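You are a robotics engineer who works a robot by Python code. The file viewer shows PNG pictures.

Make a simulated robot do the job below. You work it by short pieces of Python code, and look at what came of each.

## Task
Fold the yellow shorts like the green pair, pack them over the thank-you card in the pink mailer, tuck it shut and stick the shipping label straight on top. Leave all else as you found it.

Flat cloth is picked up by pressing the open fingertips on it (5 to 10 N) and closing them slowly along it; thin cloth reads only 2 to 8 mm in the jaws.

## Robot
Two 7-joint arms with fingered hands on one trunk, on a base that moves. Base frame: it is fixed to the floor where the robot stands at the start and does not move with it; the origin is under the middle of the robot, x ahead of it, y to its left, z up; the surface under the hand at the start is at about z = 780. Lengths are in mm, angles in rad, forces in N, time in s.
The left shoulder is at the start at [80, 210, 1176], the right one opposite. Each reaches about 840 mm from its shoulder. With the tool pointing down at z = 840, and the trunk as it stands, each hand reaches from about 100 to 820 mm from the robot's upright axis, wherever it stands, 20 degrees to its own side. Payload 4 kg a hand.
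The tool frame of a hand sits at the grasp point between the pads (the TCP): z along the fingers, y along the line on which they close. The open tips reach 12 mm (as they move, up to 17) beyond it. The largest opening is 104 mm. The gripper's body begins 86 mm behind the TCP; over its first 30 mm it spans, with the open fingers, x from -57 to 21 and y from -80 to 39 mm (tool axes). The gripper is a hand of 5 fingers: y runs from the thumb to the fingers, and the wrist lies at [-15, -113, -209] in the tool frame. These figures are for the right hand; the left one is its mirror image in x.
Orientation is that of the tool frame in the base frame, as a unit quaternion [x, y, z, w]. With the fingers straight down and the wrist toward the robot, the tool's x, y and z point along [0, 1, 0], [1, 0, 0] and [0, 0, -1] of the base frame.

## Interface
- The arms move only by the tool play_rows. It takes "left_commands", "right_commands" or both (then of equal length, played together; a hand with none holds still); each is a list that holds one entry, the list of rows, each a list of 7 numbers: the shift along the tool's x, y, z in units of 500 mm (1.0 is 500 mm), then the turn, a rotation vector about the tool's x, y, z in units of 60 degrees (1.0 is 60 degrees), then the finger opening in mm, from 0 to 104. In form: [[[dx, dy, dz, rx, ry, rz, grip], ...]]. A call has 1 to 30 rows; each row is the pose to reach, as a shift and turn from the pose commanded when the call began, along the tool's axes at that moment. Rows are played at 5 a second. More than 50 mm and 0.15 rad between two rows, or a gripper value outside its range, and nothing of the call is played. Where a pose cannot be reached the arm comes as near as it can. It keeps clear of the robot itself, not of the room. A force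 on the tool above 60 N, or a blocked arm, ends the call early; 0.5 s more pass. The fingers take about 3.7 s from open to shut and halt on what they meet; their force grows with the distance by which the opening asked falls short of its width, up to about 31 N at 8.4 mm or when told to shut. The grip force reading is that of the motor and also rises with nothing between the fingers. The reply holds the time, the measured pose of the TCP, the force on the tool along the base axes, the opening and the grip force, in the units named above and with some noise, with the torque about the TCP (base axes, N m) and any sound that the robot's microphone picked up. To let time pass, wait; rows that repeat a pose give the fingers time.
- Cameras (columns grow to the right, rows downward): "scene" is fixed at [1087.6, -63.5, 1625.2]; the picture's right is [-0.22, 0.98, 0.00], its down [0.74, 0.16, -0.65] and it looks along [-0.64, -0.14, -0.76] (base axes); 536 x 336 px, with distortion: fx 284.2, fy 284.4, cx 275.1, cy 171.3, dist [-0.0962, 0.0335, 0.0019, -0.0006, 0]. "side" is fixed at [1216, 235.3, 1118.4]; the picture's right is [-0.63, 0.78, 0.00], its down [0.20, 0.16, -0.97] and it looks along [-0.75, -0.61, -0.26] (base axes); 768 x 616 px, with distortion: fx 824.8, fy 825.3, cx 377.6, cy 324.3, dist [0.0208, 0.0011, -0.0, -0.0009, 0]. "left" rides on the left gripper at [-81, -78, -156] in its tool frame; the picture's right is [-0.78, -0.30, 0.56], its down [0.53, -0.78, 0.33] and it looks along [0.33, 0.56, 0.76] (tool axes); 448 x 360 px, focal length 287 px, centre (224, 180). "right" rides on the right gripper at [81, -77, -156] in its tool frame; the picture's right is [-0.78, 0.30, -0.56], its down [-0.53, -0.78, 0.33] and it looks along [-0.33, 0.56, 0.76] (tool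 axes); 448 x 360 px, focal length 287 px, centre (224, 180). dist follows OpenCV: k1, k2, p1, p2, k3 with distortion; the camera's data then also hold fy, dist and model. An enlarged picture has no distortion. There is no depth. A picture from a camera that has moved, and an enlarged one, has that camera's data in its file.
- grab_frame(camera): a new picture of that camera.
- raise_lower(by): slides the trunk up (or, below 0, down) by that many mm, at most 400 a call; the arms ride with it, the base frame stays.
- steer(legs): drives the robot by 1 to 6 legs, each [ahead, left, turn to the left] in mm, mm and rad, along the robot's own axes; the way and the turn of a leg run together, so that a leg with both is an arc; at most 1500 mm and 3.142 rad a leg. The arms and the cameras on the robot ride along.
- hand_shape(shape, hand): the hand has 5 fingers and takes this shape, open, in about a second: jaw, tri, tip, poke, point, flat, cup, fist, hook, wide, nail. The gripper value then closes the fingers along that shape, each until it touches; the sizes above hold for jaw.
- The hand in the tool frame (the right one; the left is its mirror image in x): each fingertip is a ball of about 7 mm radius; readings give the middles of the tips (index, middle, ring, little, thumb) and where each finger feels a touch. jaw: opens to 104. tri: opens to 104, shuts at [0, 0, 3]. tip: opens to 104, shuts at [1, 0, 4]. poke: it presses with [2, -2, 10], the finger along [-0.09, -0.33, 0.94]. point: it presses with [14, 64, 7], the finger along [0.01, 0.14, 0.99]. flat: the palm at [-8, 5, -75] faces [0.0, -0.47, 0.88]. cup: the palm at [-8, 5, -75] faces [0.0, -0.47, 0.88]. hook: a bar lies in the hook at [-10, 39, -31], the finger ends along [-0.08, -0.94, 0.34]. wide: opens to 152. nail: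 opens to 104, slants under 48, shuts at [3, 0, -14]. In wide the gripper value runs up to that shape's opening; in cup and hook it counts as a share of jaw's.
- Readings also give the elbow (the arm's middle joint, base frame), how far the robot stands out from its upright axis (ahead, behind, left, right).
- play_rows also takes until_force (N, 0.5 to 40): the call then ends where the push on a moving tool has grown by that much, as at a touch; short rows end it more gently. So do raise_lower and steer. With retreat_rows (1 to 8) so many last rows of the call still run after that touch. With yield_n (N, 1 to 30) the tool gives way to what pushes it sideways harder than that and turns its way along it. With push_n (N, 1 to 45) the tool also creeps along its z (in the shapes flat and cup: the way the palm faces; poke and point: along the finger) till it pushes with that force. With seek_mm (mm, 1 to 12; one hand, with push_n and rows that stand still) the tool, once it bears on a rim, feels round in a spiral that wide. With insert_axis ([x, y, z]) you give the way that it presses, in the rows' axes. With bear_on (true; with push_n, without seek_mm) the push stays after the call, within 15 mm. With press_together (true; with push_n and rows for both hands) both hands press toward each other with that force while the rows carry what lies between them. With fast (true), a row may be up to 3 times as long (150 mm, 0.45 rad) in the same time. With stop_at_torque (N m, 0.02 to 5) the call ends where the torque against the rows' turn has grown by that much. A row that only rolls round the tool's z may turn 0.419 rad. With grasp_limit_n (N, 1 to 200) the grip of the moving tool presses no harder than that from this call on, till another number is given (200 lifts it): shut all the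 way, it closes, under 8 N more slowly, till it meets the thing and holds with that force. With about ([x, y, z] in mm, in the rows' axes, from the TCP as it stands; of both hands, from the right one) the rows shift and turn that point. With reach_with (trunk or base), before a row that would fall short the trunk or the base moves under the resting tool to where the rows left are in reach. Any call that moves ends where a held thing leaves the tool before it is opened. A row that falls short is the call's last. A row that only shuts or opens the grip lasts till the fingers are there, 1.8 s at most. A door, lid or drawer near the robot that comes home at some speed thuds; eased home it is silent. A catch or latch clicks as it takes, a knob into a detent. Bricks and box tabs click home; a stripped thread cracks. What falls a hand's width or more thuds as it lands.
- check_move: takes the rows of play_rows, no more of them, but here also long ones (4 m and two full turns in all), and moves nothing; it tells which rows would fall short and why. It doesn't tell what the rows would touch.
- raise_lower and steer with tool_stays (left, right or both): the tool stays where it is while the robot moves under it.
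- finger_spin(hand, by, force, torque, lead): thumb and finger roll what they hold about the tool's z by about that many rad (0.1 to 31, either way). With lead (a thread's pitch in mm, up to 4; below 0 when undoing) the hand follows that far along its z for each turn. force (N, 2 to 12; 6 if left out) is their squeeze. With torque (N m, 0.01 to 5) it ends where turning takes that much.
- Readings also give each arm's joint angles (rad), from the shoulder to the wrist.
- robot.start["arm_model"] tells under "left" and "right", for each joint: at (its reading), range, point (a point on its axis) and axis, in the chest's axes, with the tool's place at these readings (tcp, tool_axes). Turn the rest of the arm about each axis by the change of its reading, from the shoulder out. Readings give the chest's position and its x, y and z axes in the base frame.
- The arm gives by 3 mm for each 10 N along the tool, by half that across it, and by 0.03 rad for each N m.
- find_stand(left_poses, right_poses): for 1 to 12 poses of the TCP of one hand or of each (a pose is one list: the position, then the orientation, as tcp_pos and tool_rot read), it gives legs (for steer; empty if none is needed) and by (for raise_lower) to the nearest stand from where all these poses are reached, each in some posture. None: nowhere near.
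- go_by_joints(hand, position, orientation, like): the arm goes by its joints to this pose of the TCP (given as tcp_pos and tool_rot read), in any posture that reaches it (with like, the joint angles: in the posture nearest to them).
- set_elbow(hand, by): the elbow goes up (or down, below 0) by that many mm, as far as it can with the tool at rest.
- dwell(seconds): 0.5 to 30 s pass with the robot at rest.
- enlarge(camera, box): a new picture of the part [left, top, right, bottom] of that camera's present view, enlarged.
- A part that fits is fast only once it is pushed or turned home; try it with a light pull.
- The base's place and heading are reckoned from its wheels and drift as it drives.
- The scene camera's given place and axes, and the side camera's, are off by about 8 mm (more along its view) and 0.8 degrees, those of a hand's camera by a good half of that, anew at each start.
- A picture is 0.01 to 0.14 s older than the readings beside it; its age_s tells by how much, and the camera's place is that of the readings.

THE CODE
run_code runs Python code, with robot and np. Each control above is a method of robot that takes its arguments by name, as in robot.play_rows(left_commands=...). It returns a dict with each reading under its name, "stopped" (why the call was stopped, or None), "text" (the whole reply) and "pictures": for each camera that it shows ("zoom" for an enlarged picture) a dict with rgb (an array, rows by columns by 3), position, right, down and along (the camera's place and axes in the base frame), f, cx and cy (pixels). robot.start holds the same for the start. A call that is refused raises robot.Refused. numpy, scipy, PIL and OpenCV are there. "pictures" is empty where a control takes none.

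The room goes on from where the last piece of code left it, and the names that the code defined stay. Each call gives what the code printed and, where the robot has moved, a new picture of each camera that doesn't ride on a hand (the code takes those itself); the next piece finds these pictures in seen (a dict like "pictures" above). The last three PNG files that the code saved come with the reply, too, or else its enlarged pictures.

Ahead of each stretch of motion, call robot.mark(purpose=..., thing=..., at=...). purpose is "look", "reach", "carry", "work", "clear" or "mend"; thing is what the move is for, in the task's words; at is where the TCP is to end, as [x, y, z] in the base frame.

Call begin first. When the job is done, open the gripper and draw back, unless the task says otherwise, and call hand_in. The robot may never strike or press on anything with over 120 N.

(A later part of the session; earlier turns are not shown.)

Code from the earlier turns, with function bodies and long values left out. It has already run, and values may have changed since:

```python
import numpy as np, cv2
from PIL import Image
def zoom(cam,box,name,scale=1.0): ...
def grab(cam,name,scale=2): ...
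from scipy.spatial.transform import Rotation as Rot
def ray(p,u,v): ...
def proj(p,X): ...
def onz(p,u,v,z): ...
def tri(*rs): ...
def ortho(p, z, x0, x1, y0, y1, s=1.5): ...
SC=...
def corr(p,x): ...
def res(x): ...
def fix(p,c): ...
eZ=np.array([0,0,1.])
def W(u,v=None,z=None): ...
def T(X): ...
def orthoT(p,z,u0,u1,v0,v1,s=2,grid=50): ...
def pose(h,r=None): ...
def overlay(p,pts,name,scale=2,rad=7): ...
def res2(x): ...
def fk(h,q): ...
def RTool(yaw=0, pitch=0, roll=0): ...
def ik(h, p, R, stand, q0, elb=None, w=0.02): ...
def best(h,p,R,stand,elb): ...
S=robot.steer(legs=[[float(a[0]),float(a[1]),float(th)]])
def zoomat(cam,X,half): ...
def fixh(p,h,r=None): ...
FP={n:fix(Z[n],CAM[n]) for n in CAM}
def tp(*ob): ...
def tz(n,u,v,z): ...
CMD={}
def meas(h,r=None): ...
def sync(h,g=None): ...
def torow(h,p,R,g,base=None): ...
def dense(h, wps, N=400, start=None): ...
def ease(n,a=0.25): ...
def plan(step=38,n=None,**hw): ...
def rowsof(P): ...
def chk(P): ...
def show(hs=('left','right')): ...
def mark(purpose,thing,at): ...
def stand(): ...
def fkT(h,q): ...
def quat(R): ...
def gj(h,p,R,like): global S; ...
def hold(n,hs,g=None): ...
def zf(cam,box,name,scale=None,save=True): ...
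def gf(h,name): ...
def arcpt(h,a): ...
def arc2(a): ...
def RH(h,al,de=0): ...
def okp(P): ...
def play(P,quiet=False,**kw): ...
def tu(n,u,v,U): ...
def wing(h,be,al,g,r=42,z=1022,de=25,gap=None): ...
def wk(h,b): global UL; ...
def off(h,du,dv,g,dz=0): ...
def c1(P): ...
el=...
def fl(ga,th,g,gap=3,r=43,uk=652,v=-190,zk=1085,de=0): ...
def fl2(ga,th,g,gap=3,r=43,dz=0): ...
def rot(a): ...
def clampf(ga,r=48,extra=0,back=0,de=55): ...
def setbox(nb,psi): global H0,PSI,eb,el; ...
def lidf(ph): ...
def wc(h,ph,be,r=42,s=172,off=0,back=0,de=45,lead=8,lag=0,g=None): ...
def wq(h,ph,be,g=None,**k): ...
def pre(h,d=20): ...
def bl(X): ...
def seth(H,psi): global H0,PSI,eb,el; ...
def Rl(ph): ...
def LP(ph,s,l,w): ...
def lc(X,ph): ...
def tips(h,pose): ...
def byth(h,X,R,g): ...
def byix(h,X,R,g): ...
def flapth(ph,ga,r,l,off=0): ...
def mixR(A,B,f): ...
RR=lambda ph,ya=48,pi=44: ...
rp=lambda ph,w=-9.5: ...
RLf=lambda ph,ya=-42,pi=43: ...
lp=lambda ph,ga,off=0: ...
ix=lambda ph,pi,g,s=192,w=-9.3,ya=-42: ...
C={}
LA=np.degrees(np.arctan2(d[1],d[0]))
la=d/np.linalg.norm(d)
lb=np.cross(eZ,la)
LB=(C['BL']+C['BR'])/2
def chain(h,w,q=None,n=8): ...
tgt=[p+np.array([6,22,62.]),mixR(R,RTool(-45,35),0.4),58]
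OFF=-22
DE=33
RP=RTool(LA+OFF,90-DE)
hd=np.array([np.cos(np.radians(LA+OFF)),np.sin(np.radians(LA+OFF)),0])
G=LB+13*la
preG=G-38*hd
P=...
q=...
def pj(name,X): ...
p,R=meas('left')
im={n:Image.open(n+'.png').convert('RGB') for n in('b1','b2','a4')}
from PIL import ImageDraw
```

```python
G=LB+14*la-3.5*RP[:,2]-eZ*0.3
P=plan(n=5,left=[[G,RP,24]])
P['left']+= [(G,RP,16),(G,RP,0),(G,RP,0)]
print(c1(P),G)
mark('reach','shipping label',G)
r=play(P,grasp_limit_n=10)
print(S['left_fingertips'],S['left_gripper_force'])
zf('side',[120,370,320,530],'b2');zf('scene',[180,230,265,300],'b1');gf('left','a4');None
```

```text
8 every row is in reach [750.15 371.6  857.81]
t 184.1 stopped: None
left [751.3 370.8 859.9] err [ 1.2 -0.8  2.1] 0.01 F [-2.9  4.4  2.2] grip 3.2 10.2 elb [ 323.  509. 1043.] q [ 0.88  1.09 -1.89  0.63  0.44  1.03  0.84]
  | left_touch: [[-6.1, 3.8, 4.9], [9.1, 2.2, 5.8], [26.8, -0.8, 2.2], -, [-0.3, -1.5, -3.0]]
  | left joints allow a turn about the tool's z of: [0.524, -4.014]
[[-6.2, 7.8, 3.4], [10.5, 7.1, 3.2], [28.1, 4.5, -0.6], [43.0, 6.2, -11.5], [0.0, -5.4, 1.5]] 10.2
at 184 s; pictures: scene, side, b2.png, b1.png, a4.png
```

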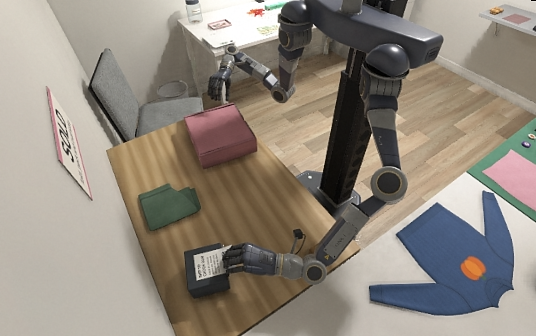

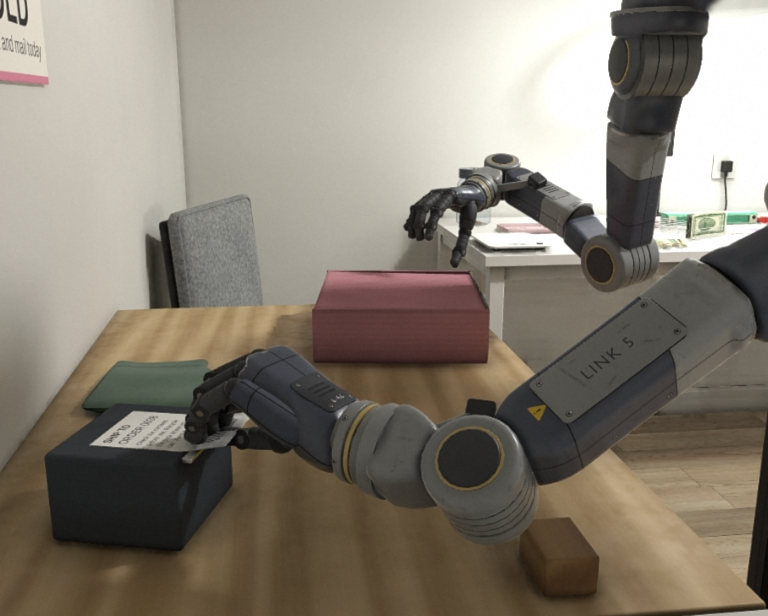

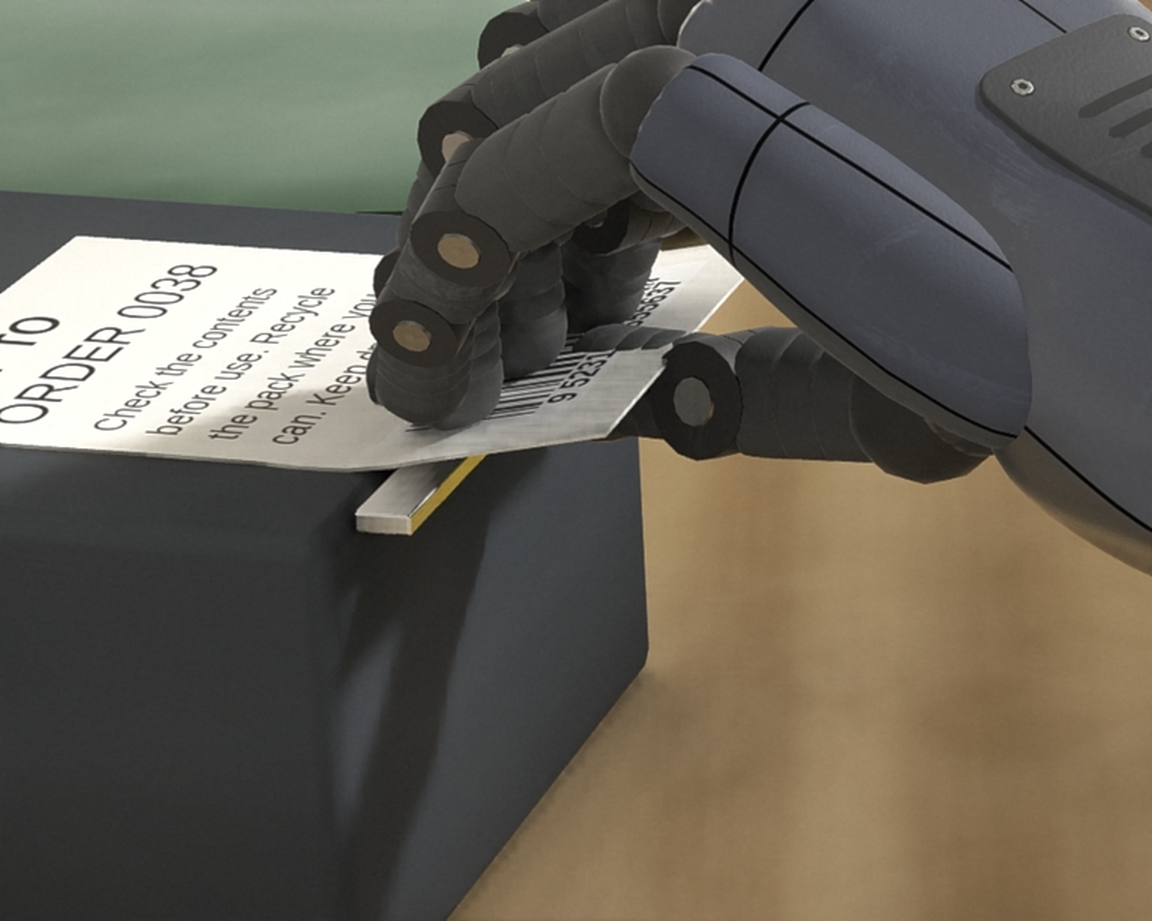

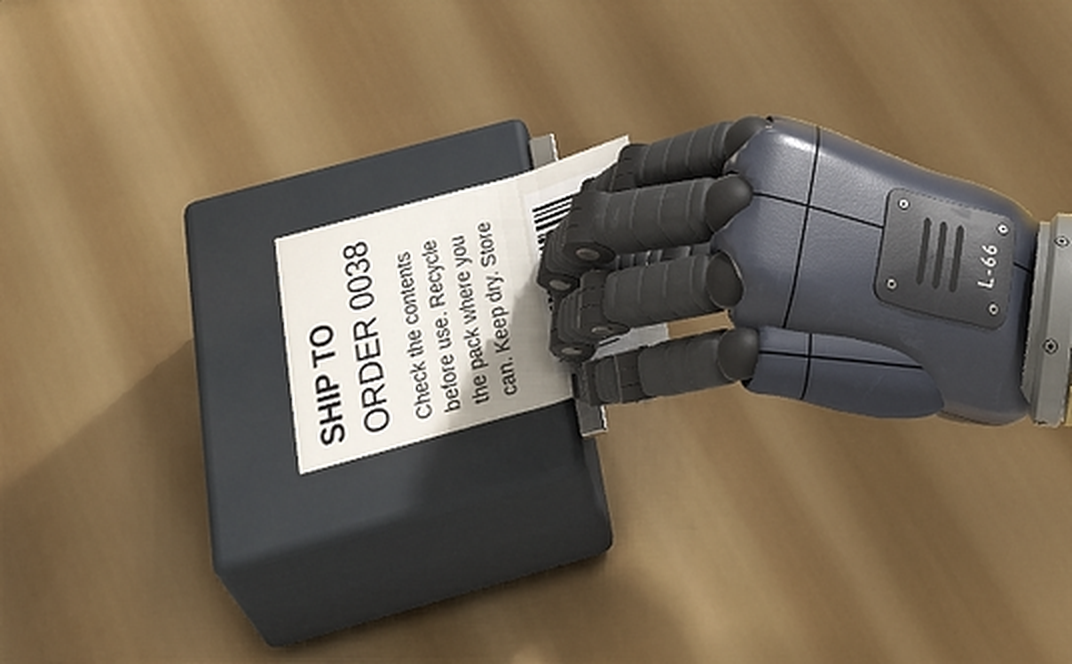

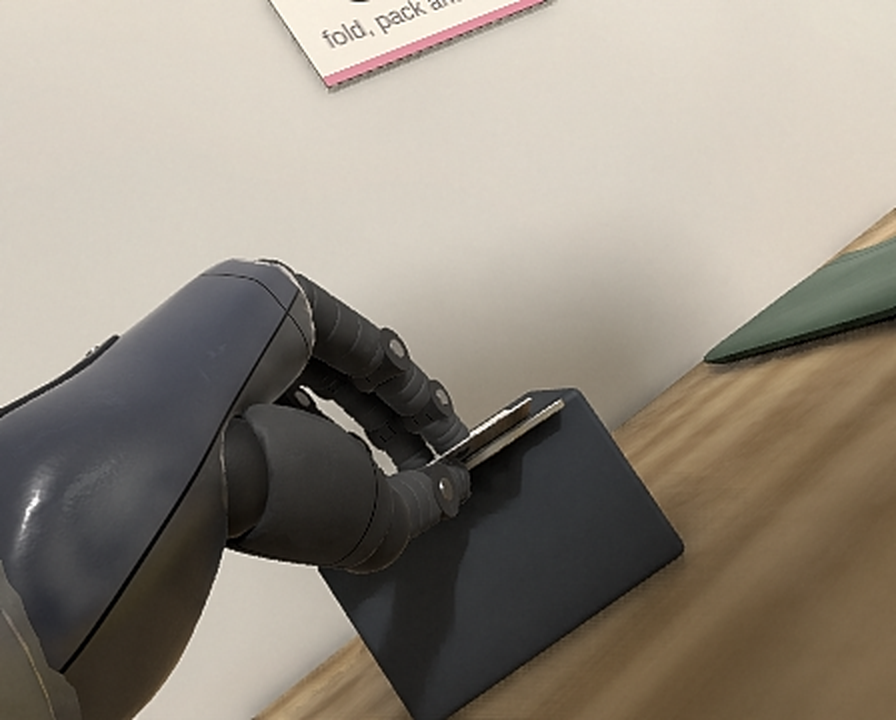

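```python
pts=[G+eZ*h+la*f for h,f in [(5,0.3),(11,1.5),(17,3.5),(24,6),(31,8),(38,10)]]
P={'left':[(p,RP,0) for p in pts]}
print(c1(P))
mark('work','shipping label',pts[-1])
r=play(P,until_force=12)
print(S['left_fingertips'],S['left_gripper_force'])
zf('side',[70,320,320,520],'b2');zf('scene',[180,230,265,300],'b1');gf('left','a4');None
```

```text
6 every row is in reach
t 186.1 stopped: None
left [760.7 367.8 894.9] err [ 1.  -0.8 -0.9] 0.017 F [-1.5  4.8 -2. ] grip 2.7 9.9 elb [ 323.  522. 1066.] q [ 0.91  1.18 -1.91  0.74  0.47  0.95  0.87]
  | left_touch: [[-5.7, 2.3, 2.7], [10.1, 2.9, 2.6], -, -, [-0.3, 0.5, 2.5]]
  | left joints allow a turn about the tool's z of: [0.698, -4.014]
[[-6.2, 7.3, 3.2], [10.5, 7.1, 3.2], [28.0, 2.2, 0.8], [43.0, 6.2, -11.5], [0.0, -3.5, 2.2]] 9.9
at 186 s; pictures: scene, side, b2.png, b1.png, a4.png
```

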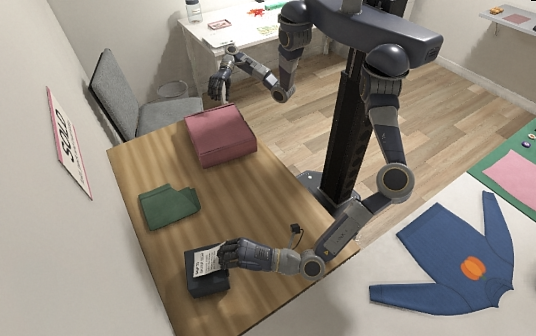

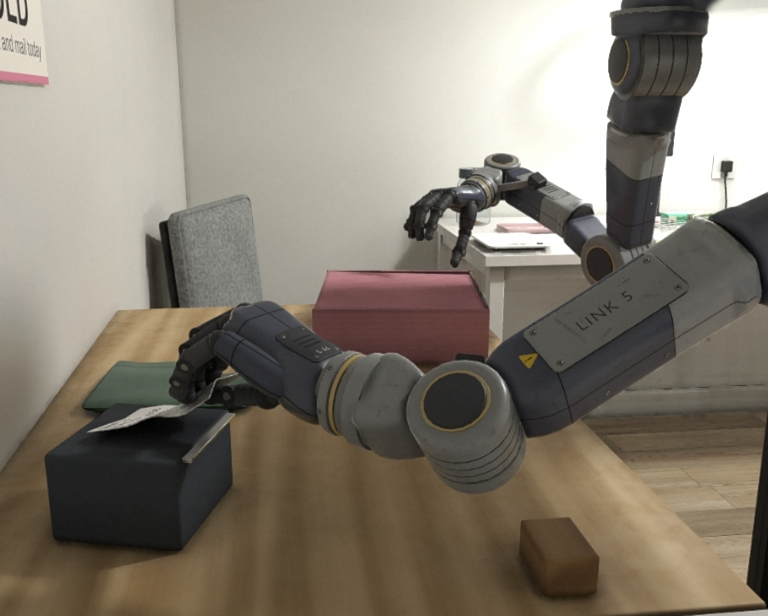

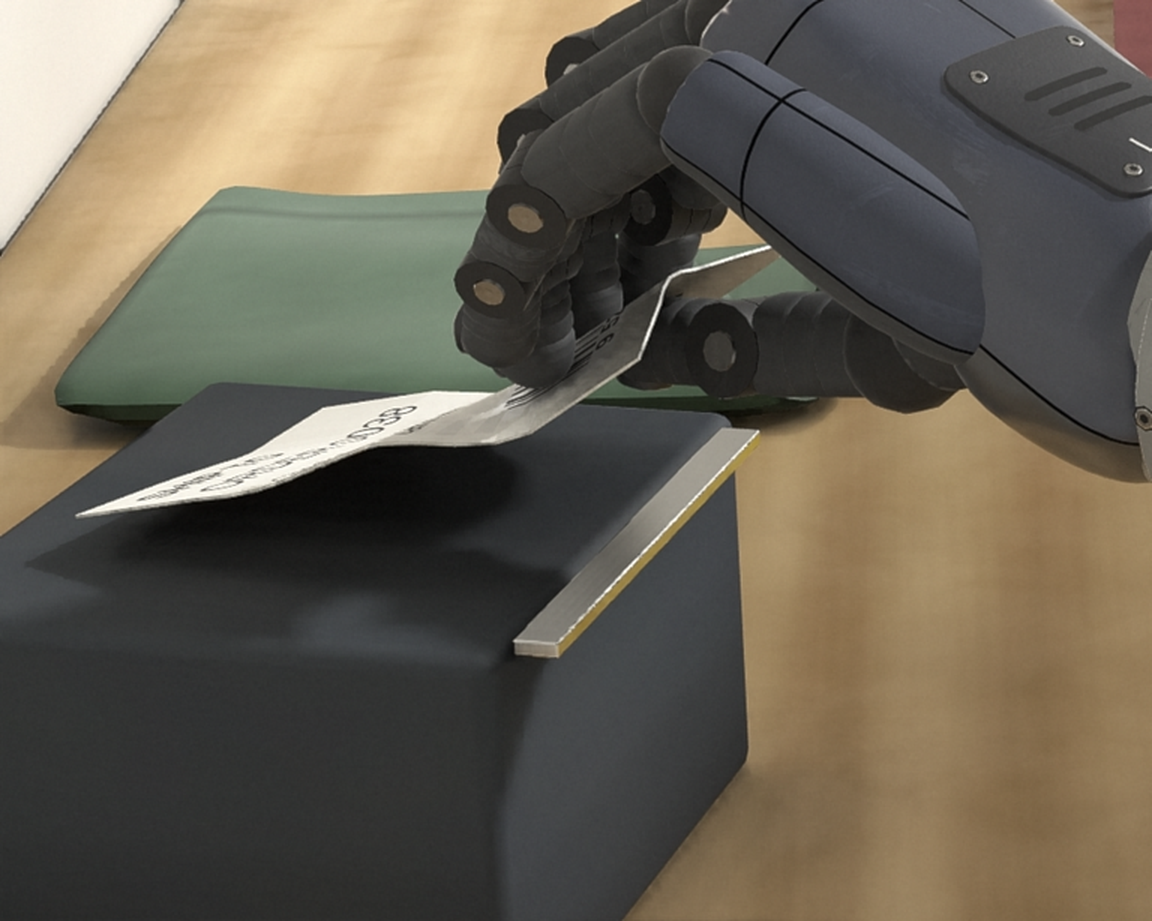

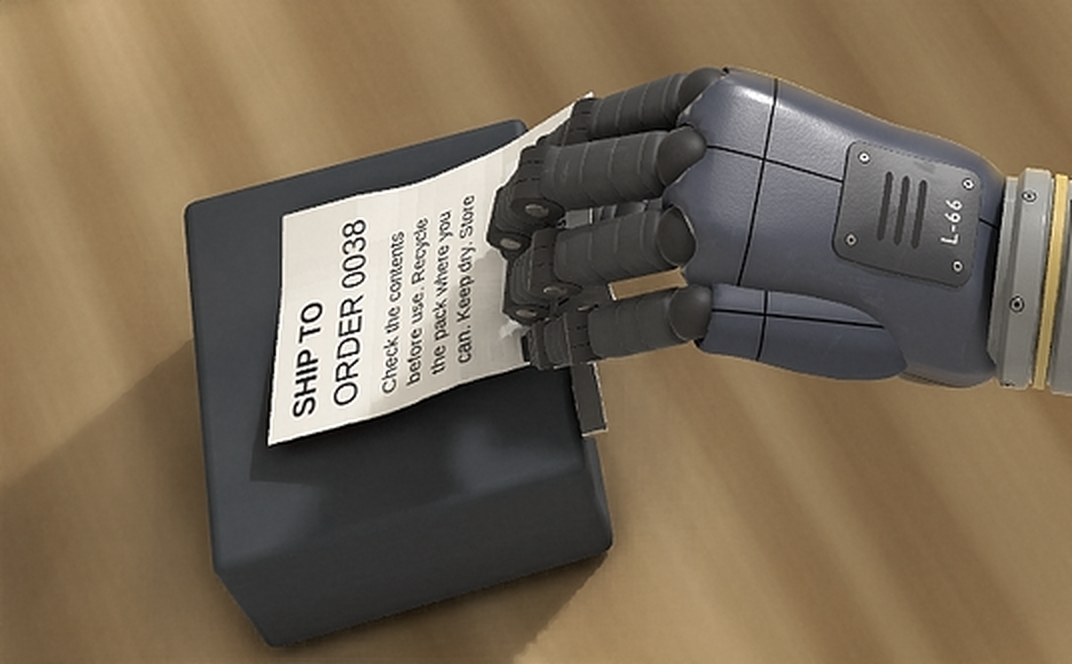

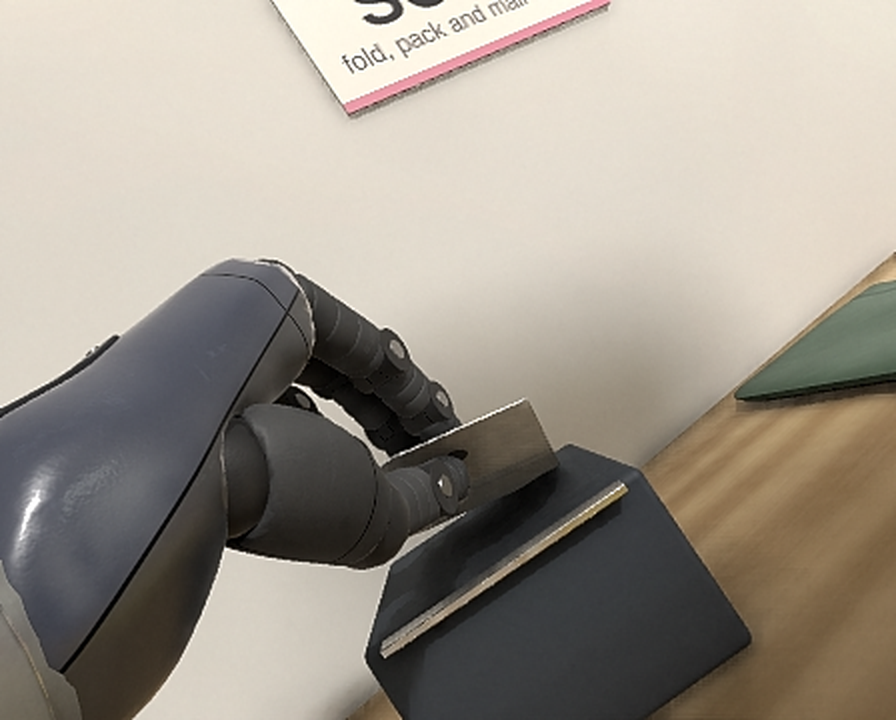

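```python
p,R=meas('left')
D={}
for nm,ob in dict(TL=[('b1',268,444),('b2',77,516)],TR=[('b1',283,214),('b2',324,407)],BR=[('b1',592,93),('a4',525,399)]).items():
    X,e=tp(*ob);D[nm]=X;print(nm,X,e,'rel',np.round([(X-p)@la,(X-p)@lb,(X-p)[2]],1))
d=D['TL']-D['TR'];print(np.linalg.norm(d),np.degrees(np.arctan2(d[1],d[0]))-90)
```

```text
TL [863.2 365.9 863.8] [0. 0.] rel [ 98.5  28.6 -31.1]
TR [831.2 297.3 856.8] [0.2 0.2] rel [ 88.3 -46.4 -38.1]
BR [736.3 338.3 901.1] [1.3 1.3] rel [-14.5 -35.4   6.2]
76.01947118995236 -25.00774810235758
at 186 s; pictures: none, as the robot has not moved
```

```python
def BP(b,l,z): return H0+b*eb+l*el+z*eZ
CMD['left']=[pts[-1],RP,0]
RQ=RTool(PSI+OFF+4,90-DE)
hov=BP(-156,0,84)
RS=RTool(66,-6,0)
rr=byix('right',BP(-72,-75,55),RS,30)
lw=[[np.array([755,358,935.]),RP,0],[np.array([690,270,960.]),RP,0],[np.array([560,20,965.]),mixR(RP,RQ,0.6),0],[hov,RQ,0]]
rw=[[CMD['right'][0]+eZ*28+eb*25,mixR(CMD['right'][1],RS,0.4),55],rr]
P=plan(step=36,left=lw,right=rw)
print(c1(P))
for h in P:
    q=np.array(S[h+'_joint angles'])
    for p,R,g in P[h][::3]+P[h][-1:]:
        q,e,ps=ik(h,p,R,stand(),q);print(h,p.round(),round(e),q.round(1),'wr',ps[5].round(),'elb',ps[3].round(),'thumb',bl(tips(h,(p,R,g))[4]))
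```

```text
22 every row is in reach
left [759. 367. 907.] 0 [ 0.9  1.2 -1.9  0.8  0.5  0.9  0.9] wr [585. 529. 926.] elb [ 321.  526. 1069.] thumb [ 42.4 562.5  42.3]
left [744. 342. 946.] 0 [ 1.   1.2 -1.9  1.   0.5  0.8  0.8] wr [570. 504. 964.] elb [ 298.  546. 1087.] thumb [ 30.7 535.4  80.5]
left [680. 253. 961.] 0 [ 1.2  1.1 -1.8  1.5  0.5  0.4  0.6] wr [505. 415. 980.] elb [ 248.  552. 1052.] thumb [-20.9 439.   95.7]
left [627. 160. 964.] 0 [ 1.3  0.8 -1.8  1.8  0.3  0.1  0.4] wr [446. 313. 982.] elb [209. 498. 963.] thumb [-59.9 338.8  98.6]
left [580.  62. 965.] 0 [ 1.4  0.3 -2.   1.9 -0.1 -0.2  0.3] wr [388. 203. 984.] elb [161. 375. 888.] thumb [-93.9 235.6  99.9]
left [535. -36. 962.] 0 [ 1.3  0.  -2.2  1.9 -1.  -0.4  1. ] wr [336.  94. 981.] elb [159. 314. 876.] thumb [-124.3  132.6   96.9]
left [ 500. -120.  949.] 0 [ 1.3 -0.2 -2.3  1.7 -1.5 -0.6  1.2] wr [296.   1. 968.] elb [141. 243. 880.] thumb [-147.1   44.    84.3]
left [ 484. -162.  942.] 0 [ 1.3 -0.3 -2.4  1.5 -1.7 -0.6  1.4] wr [278. -45. 960.] elb [135. 209. 888.] thumb [-157.2    0.4   76.5]
left [ 484. -162.  942.] 0 [ 1.3 -0.3 -2.4  1.5 -1.7 -0.6  1.4] wr [278. -45. 960.] elb [135. 209. 888.] thumb [-157.2    0.4   76.5]
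right [ 440. -293.  896.] 0 [ 1.5  0.3 -0.4  1.6  1.5 -1.9 -1.2] wr [ 301. -458.  996.] elb [ 171. -210.  886.] thumb [-205.3 -158.8   11.1]
right [ 444. -295.  905.] 0 [ 1.5  0.4 -0.4  1.6  1.5 -2.  -1.2] wr [ 315. -459. 1021.] elb [ 175. -227.  891.] thumb [-199.6 -161.5   24. ]
right [ 455. -296.  918.] 0 [ 1.5  0.5 -0.5  1.6  1.4 -2.  -1.1] wr [ 344. -454. 1058.] elb [ 182. -255.  903.] thumb [-186.4 -162.8   42.4]
right [ 469. -296.  922.] 0 [ 1.4  0.6 -0.5  1.6  1.4 -2.  -1.1] wr [ 378. -444. 1085.] elb [ 194. -279.  915.] thumb [-169.3 -161.3   51.5]
right [ 488. -292.  922.] 0 [ 1.3  0.7 -0.6  1.6  1.3 -1.9 -1.1] wr [ 418. -427. 1106.] elb [ 212. -299.  930.] thumb [-147.1 -154.2   56. ]
right [ 514. -284.  921.] 0 [ 1.2  0.8 -0.6  1.5  1.3 -1.9 -1.1] wr [ 465. -401. 1123.] elb [ 237. -315.  947.] thumb [-119.6 -141.4   59.2]
right [ 540. -275.  920.] 0 [ 1.1  0.8 -0.7  1.5  1.2 -1.9 -1.1] wr [ 508. -374. 1134.] elb [ 264. -325.  966.] thumb [ -92.6 -126.7   60.5]
right [ 554. -270.  919.] 0 [ 1.   0.9 -0.7  1.4  1.2 -1.9 -1.1] wr [ 531. -359. 1139.] elb [ 280. -328.  976.] thumb [ -78.3 -118.6   60.6]
right [ 554. -270.  919.] 0 [ 1.   0.9 -0.7  1.4  1.2 -1.9 -1.1] wr [ 531. -359. 1139.] elb [ 280. -328.  976.] thumb [ -78.3 -118.6   60.6]
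at 186 s; pictures: scene, side
```

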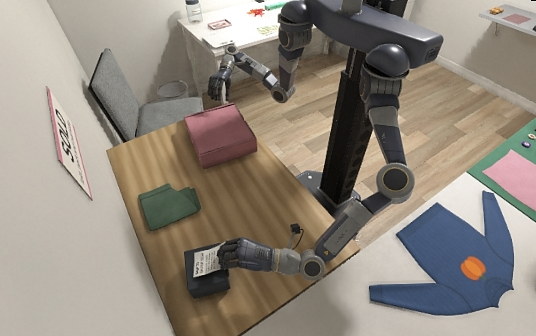

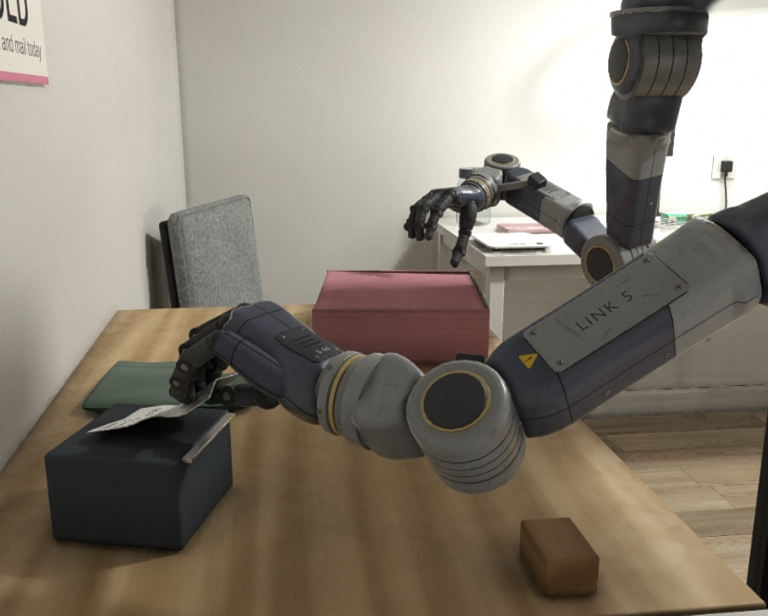

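```python
hov=BP(-156,0,98)
lw=[[np.array([755,358,938.]),RP,0],[np.array([690,270,968.]),RP,0],[np.array([560,20,972.]),mixR(RP,RQ,0.6),0],[hov,RQ,0]]
P=plan(step=36,left=lw,right=rw)
t=c1(P);print(t)
if 'every row' in t:
    mark('carry','shipping label',hov)
    r=play(P)
    zf('side',[290,160,540,370],'a2');zf('scene',[175,90,270,175],'a1');gf('right','a3')
```

```text
23 every row is in reach
t 191.7 stopped: None
left [ 485.8 -163.6  952. ] err [ 1.3 -1.5 -3.5] 0.016 F [-0.7  4.3 -0.2] grip 0.5 10.5 elb [109. 192. 898.] q [ 1.15 -0.42 -2.17  1.54 -1.7  -0.54  1.27]
right [ 554.2 -270.6  918.7] err [ 0.1 -0.6 -0.1] 0.009 F [-1.3  0.1  1.4] grip 31.3 0.0 elb [ 263. -359. 1000.] q [ 1.14  0.98 -0.93  1.45  1.35 -1.77 -1.04]
  | left_touch: [[-6.3, 1.0, 2.9], [10.7, 0.7, 2.7], -, -, [0.2, 0.8, 2.7]]
  | left joints allow a turn about the tool's z of: [0.175, -1.571]
  | right joints allow a turn about the tool's z of: [2.094, -2.094]
at 192 s; pictures: scene, side, a2.png, a1.png, a3.png
```

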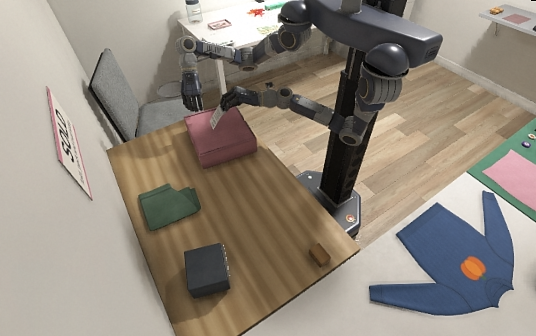

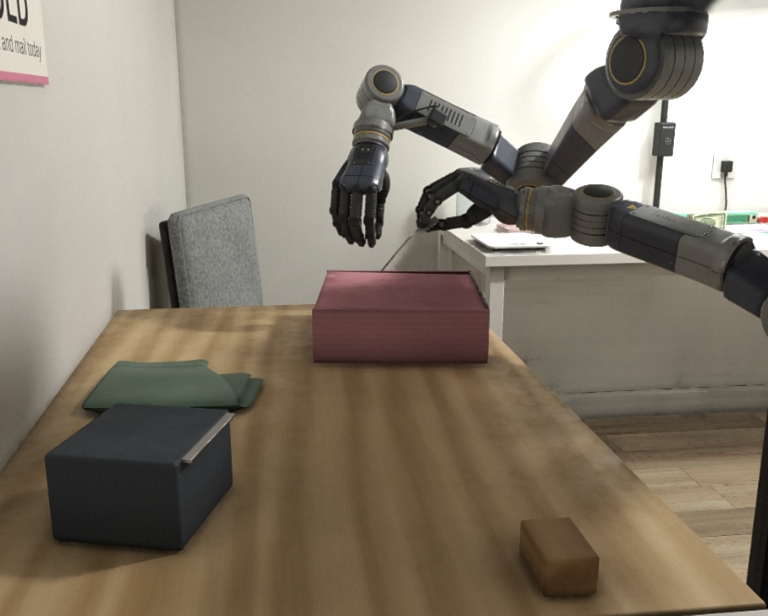

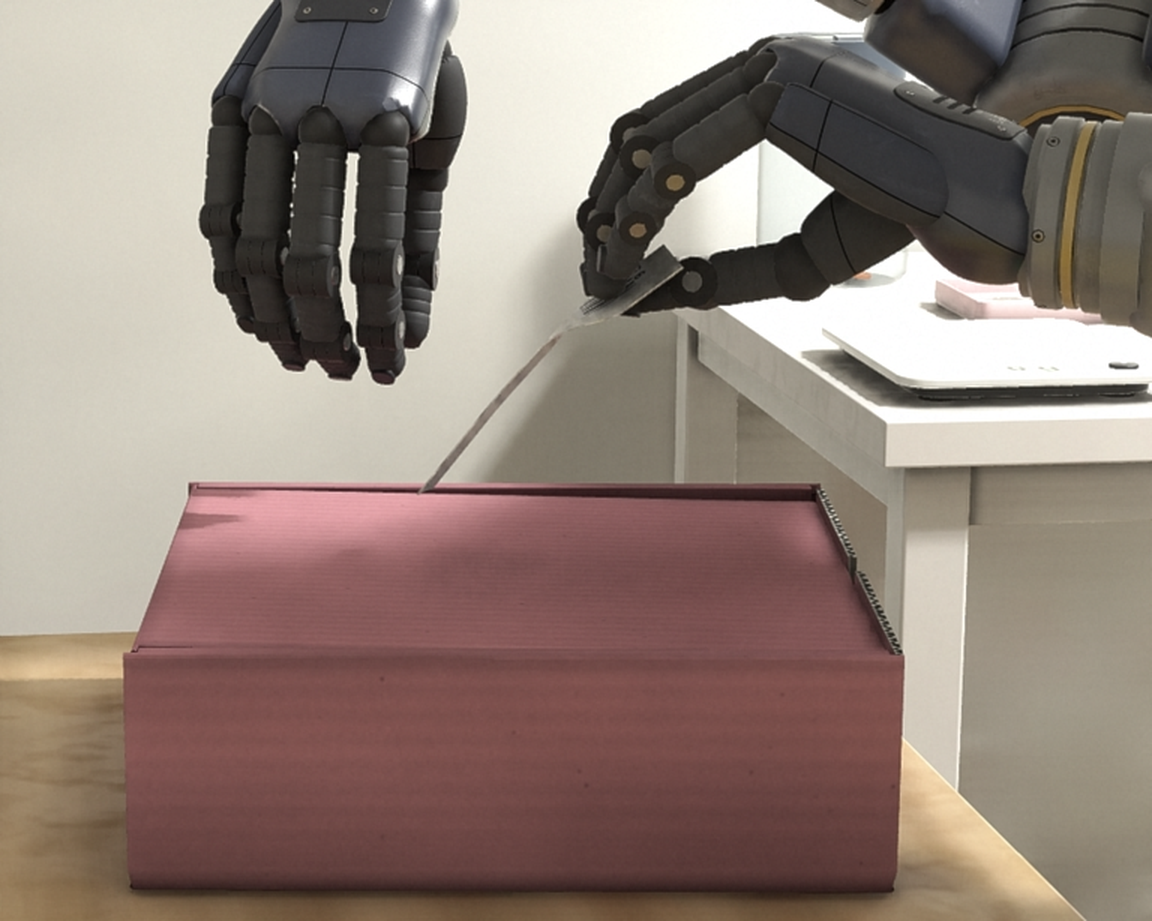

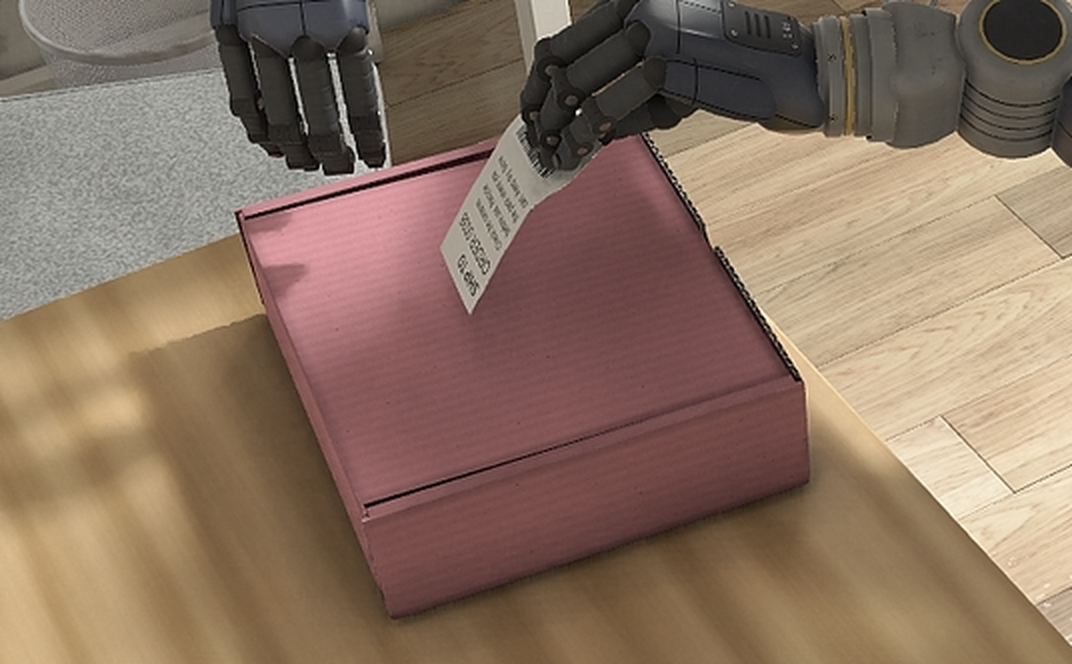

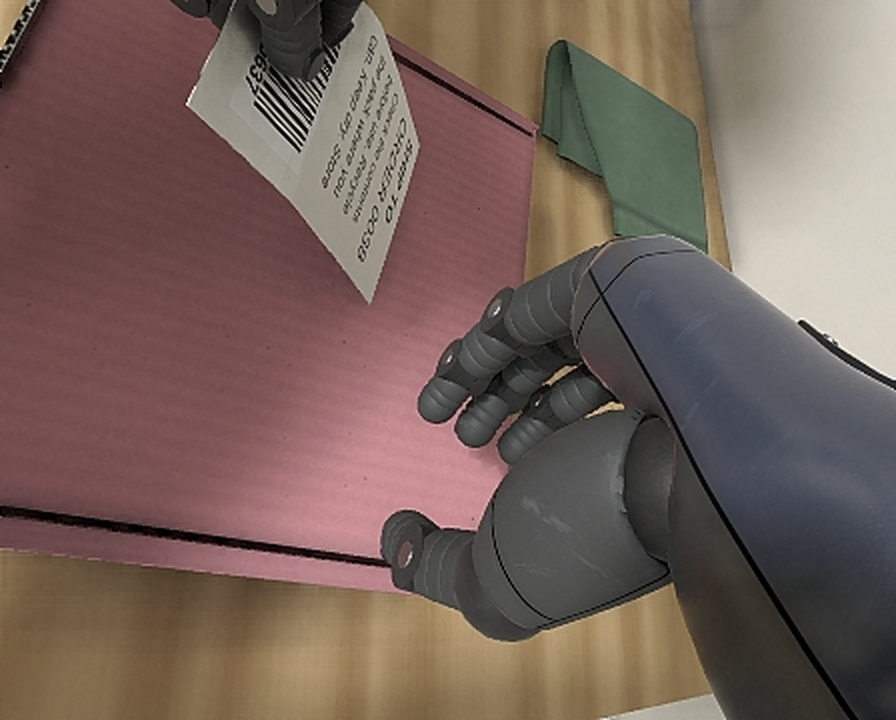

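```python
for nm,ob in dict(nb=[('a1',391,617),('a2',131,888)],nf=[('a1',808,483),('a2',894,890)],nft=[('a1',803,381),('a2',902,656)],nbt=[('a1',362,519),('a2',124,654)],fbt=[('a1',235,212),('a2',189,484)]).items():
    X,e=tp(*ob);print(nm,X,e,bl(X))
p,R=meas('left');print('tcp',bl(p))
D={}
for nm,ob in dict(TL=[('a1',470,314),('a2',420,492),('a3',421,145)],TR=[('a1',440,247),('a3',369,303)],TL2=[('a1',470,314),('a3',421,145)],BR=[('a2',664,245),('a3',187,106)],BL=[('a1',600,152),('a2',683,267)],kR=[('a3',294,201),('a1',503,135)]).items():
    X,e=tp(*ob);D[nm]=X;print(nm,X,e,bl(X))
d=D['TL2']-D['TR'];print(np.linalg.norm(d),np.degrees(np.arctan2(d[1],d[0]))-90)
```

```text
nb [659.4 -56.1 781.5] [0.2 0.2] [  2.7 129.  -76. ]
nf [428.4 -19.8 782.8] [0.5 0.5] [-231.1  133.2  -74.7]
nft [427.6 -20.9 856.6] [0.1 0.1] [-231.7  132.    -0.9]
nbt [660.1 -55.1 856.1] [0.2 0.2] [  3.3 130.1  -1.4]
fbt [ 622.5 -316.3  856. ] [0.1 0.1] [   1.9 -133.8   -1.5]
tcp [-154.5   -1.3   94.5]
TL [ 561.  -128.3  888.6] [0.4 0.7 0.5] [-84.8  44.   31.1]
TR [ 546.2 -201.9  875.1] [0.1 0.1] [-89.4 -31.   17.6]
TL2 [ 561.4 -128.2  888.3] [0.2 0.2] [-84.5  44.1  30.8]
BR [ 466.4 -202.3  957.6] [0.3 0.3] [-168.4  -42.3  100.1]
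BL [ 478.1 -122.2  960.7] [1.7 1.7] [-167.8   38.6  103.2]
kR [ 499.1 -200.8  930.2] [0.9 0.9] [-136.2  -36.4   72.7]
76.40006544499813 -11.653374523984937
at 192 s; pictures: none, as the robot has not moved
```

```python
seth((639.8,-185.5,857.5),-8.3)
p,R=meas('left');TLc,TRc=D['TL2'],D['TR']
e=(TLc-TRc)/np.linalg.norm(TLc-TRc)
Q=Rot.from_rotvec(-eb*np.radians(10)).as_matrix()
e1=Q@e;yaw=np.degrees(np.arctan2(e1@eb,e1@el));Q=Rot.from_rotvec(eZ*np.radians(yaw)).as_matrix()@Q
print(yaw,[(Q@e)@a for a in(eb,el,eZ)])
mid=Q@((TLc+TRc)/2-p)
pn=BP(-58,0,8)-mid
Rn=Q@R
err=p-CMD['left'][0]
print(bl(pn),err,[bl(pn+Q@(D[k]-p)) for k in('TL2','TR','BL','BR')])
Rn=Q@CMD['left'][1]
P=plan(n=6,left=[[pn-err*0.7,Rn,0]])
lowR=Rn;low=BP(-154,0,24)
print(c1({'left':P['left']+[(low,lowR,0)]}))
q,e_,ps=ik('left',low,lowR,stand(),np.array(S['left_joint angles']));print(q.round(2),ps[3].round(),ps[5].round())
print([bl(t) for t in tips('left',(low,lowR,0))])
```

```text
3.3028885763247398 [np.float64(2.3589905555042133e-17), np.float64(0.9999998235786792), np.float64(-0.000594005564506263)]
[-125.7    0.1   78.7] [ 1.28 -1.51 -3.5 ] [array([-58. ,  38.2,   8. ]), array([-58. , -38.2,   8. ]), array([-141.5,   40. ,   80.3]), array([-136.9,  -40.2,   91.3])]
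7 every row is in reach
[ 1.29 -0.33 -2.36  1.25 -2.06 -0.74  1.98] [133. 209. 888.] [274. -56. 885.]
[array([-148.6,   -6.8,   29. ]), array([-144.4,    9.4,   26.2]), array([-143.4,   26.8,   25.3]), array([-149.3,   45. ,   31. ]), array([-155.2,   -1. ,   16.5])]
at 192 s; pictures: scene, side
```

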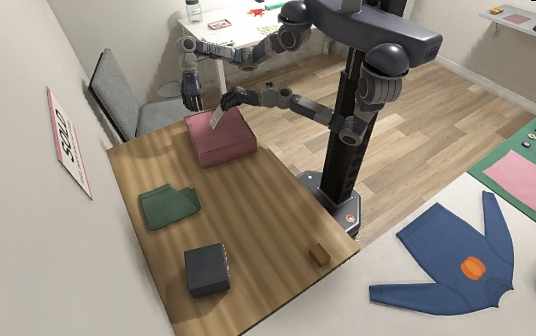

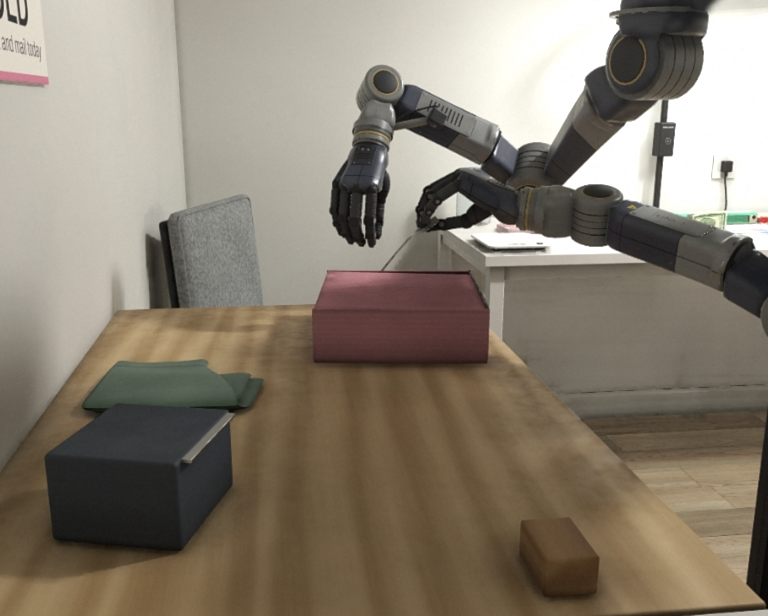

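```python
mark('carry','shipping label',pn)
r=play(P)
print(bl(meas('left')[0]))
zf('side',[320,190,500,330],'a2');zf('scene',[180,90,260,160],'a1');gf('right','a3');None
```

```text
t 193.3 stopped: None
left [ 515.3 -167.6  934.9] err [ 0.7 -1.4 -3.7] 0.019 F [-2.5  3.6 -1.9] grip 0.5 10.3 elb [120. 178. 901.] q [ 1.27 -0.45 -2.2   1.38 -2.01 -0.56  1.76]
  | left_touch: [[-6.8, 0.3, 2.9], [10.2, 1.0, 3.7], -, -, [-0.1, 1.3, 2.7]]
  | left joints allow a turn about the tool's z of: [0.524, -2.443]
[-125.8   -0.3   77.4]
at 193 s; pictures: scene, side, a2.png, a1.png, a3.png
```

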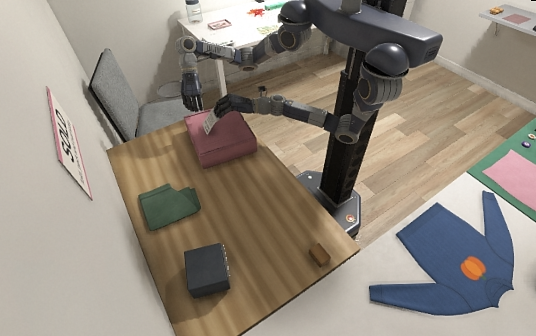

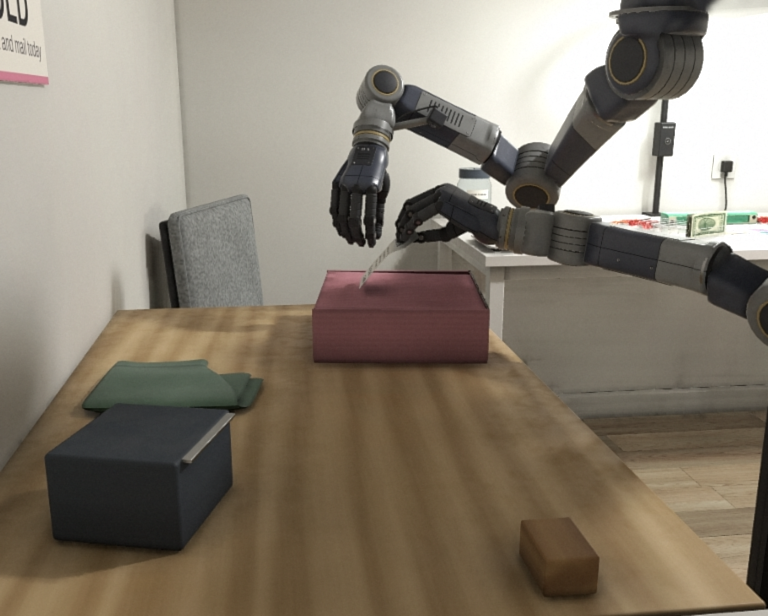

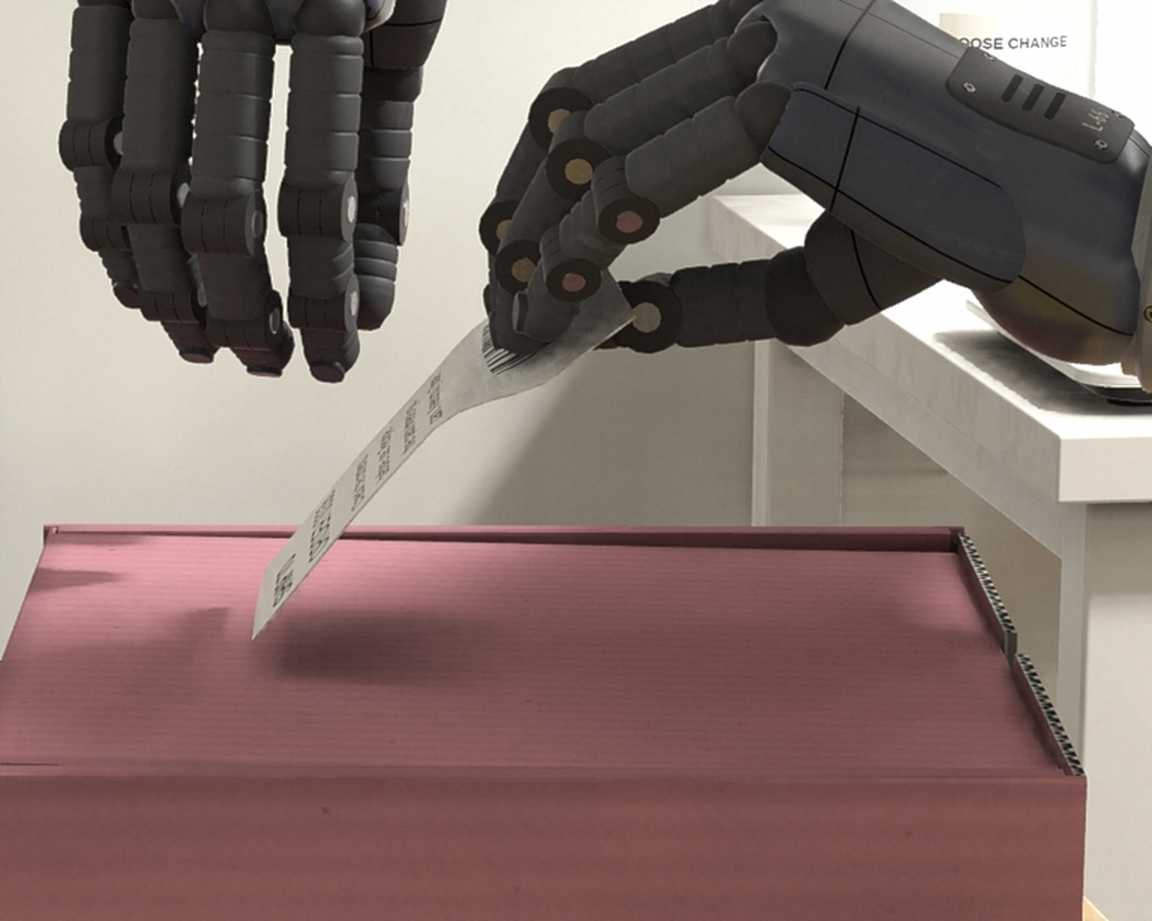

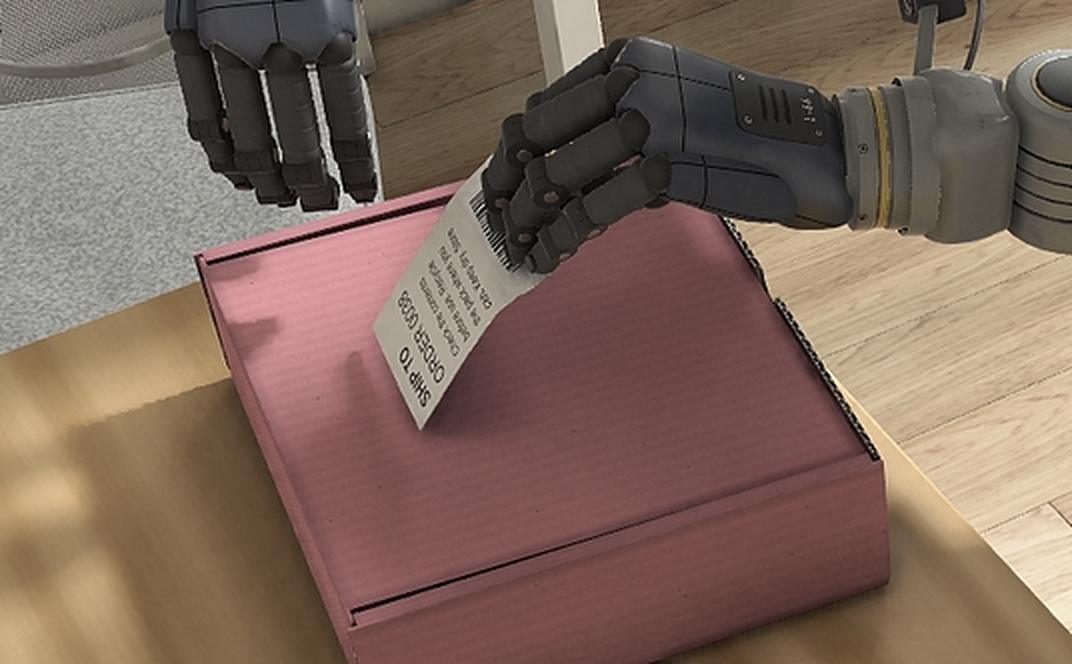

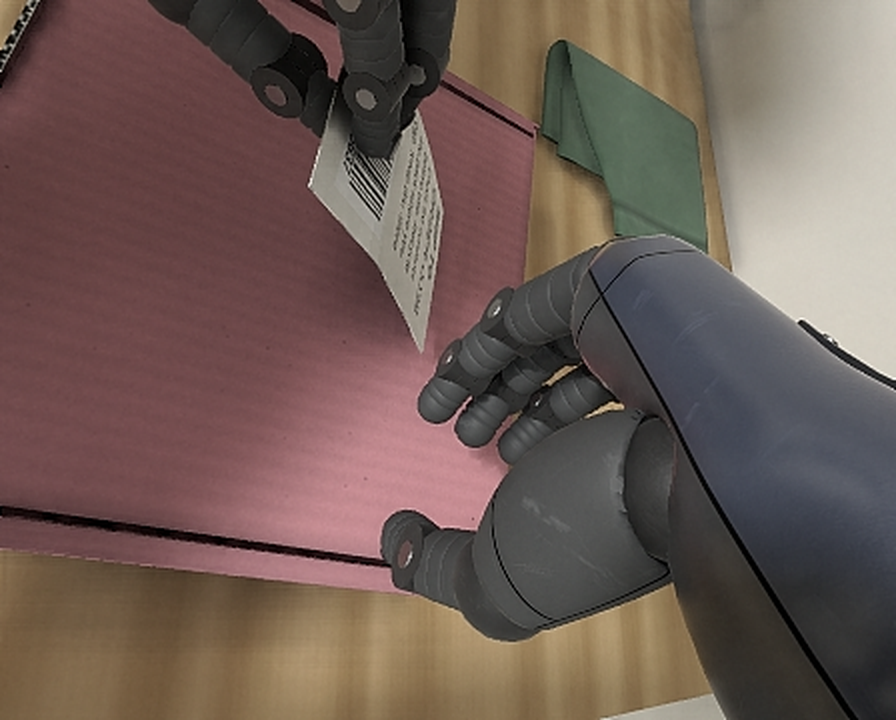

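```python
D={}
for nm,ob in dict(TL=[('a1',420,431),('a2',252,639),('a3',443,211)],TR=[('a1',372,326),('a3',421,352),('a2',265,572)],BL=[('a2',636,315),('a1',574,250)],BR=[('a3',308,187),('a2',608,268)]).items():
    X,e=tp(*ob);D[nm]=X;print(nm,X,e,bl(X))
d=D['TL']-D['TR'];print(np.linalg.norm(d),np.degrees(np.arctan2(d[1],d[0]))-90)
a=tz('a1',195,256,856.3);b=tz('a1',347,627,856.3);c=tz('a1',884,461,856.3)
print(np.degrees(np.arctan2(*(b-a)[1::-1]))-90,np.degrees(np.arctan2(*(b-c)[1::-1])))
```

```text
TL [ 587.9 -139.7  863.8] [0.4 0.5 0.4] [-58.   37.8   6.3]
TR [ 576.7 -214.7  863.9] [0.2 0.3 0.1] [-58.2 -38.    6.4]
BL [ 507.1 -125.6  937.3] [3.2 3.2] [-140.    40.1   79.8]
BR [ 498.5 -199.5  937.7] [1.1 1.1] [-137.8  -34.3   80.2]
75.8317215945939 -8.493405299963271
-8.290404342792911 -8.57637561417138
at 193 s; pictures: none, as the robot has not moved
```

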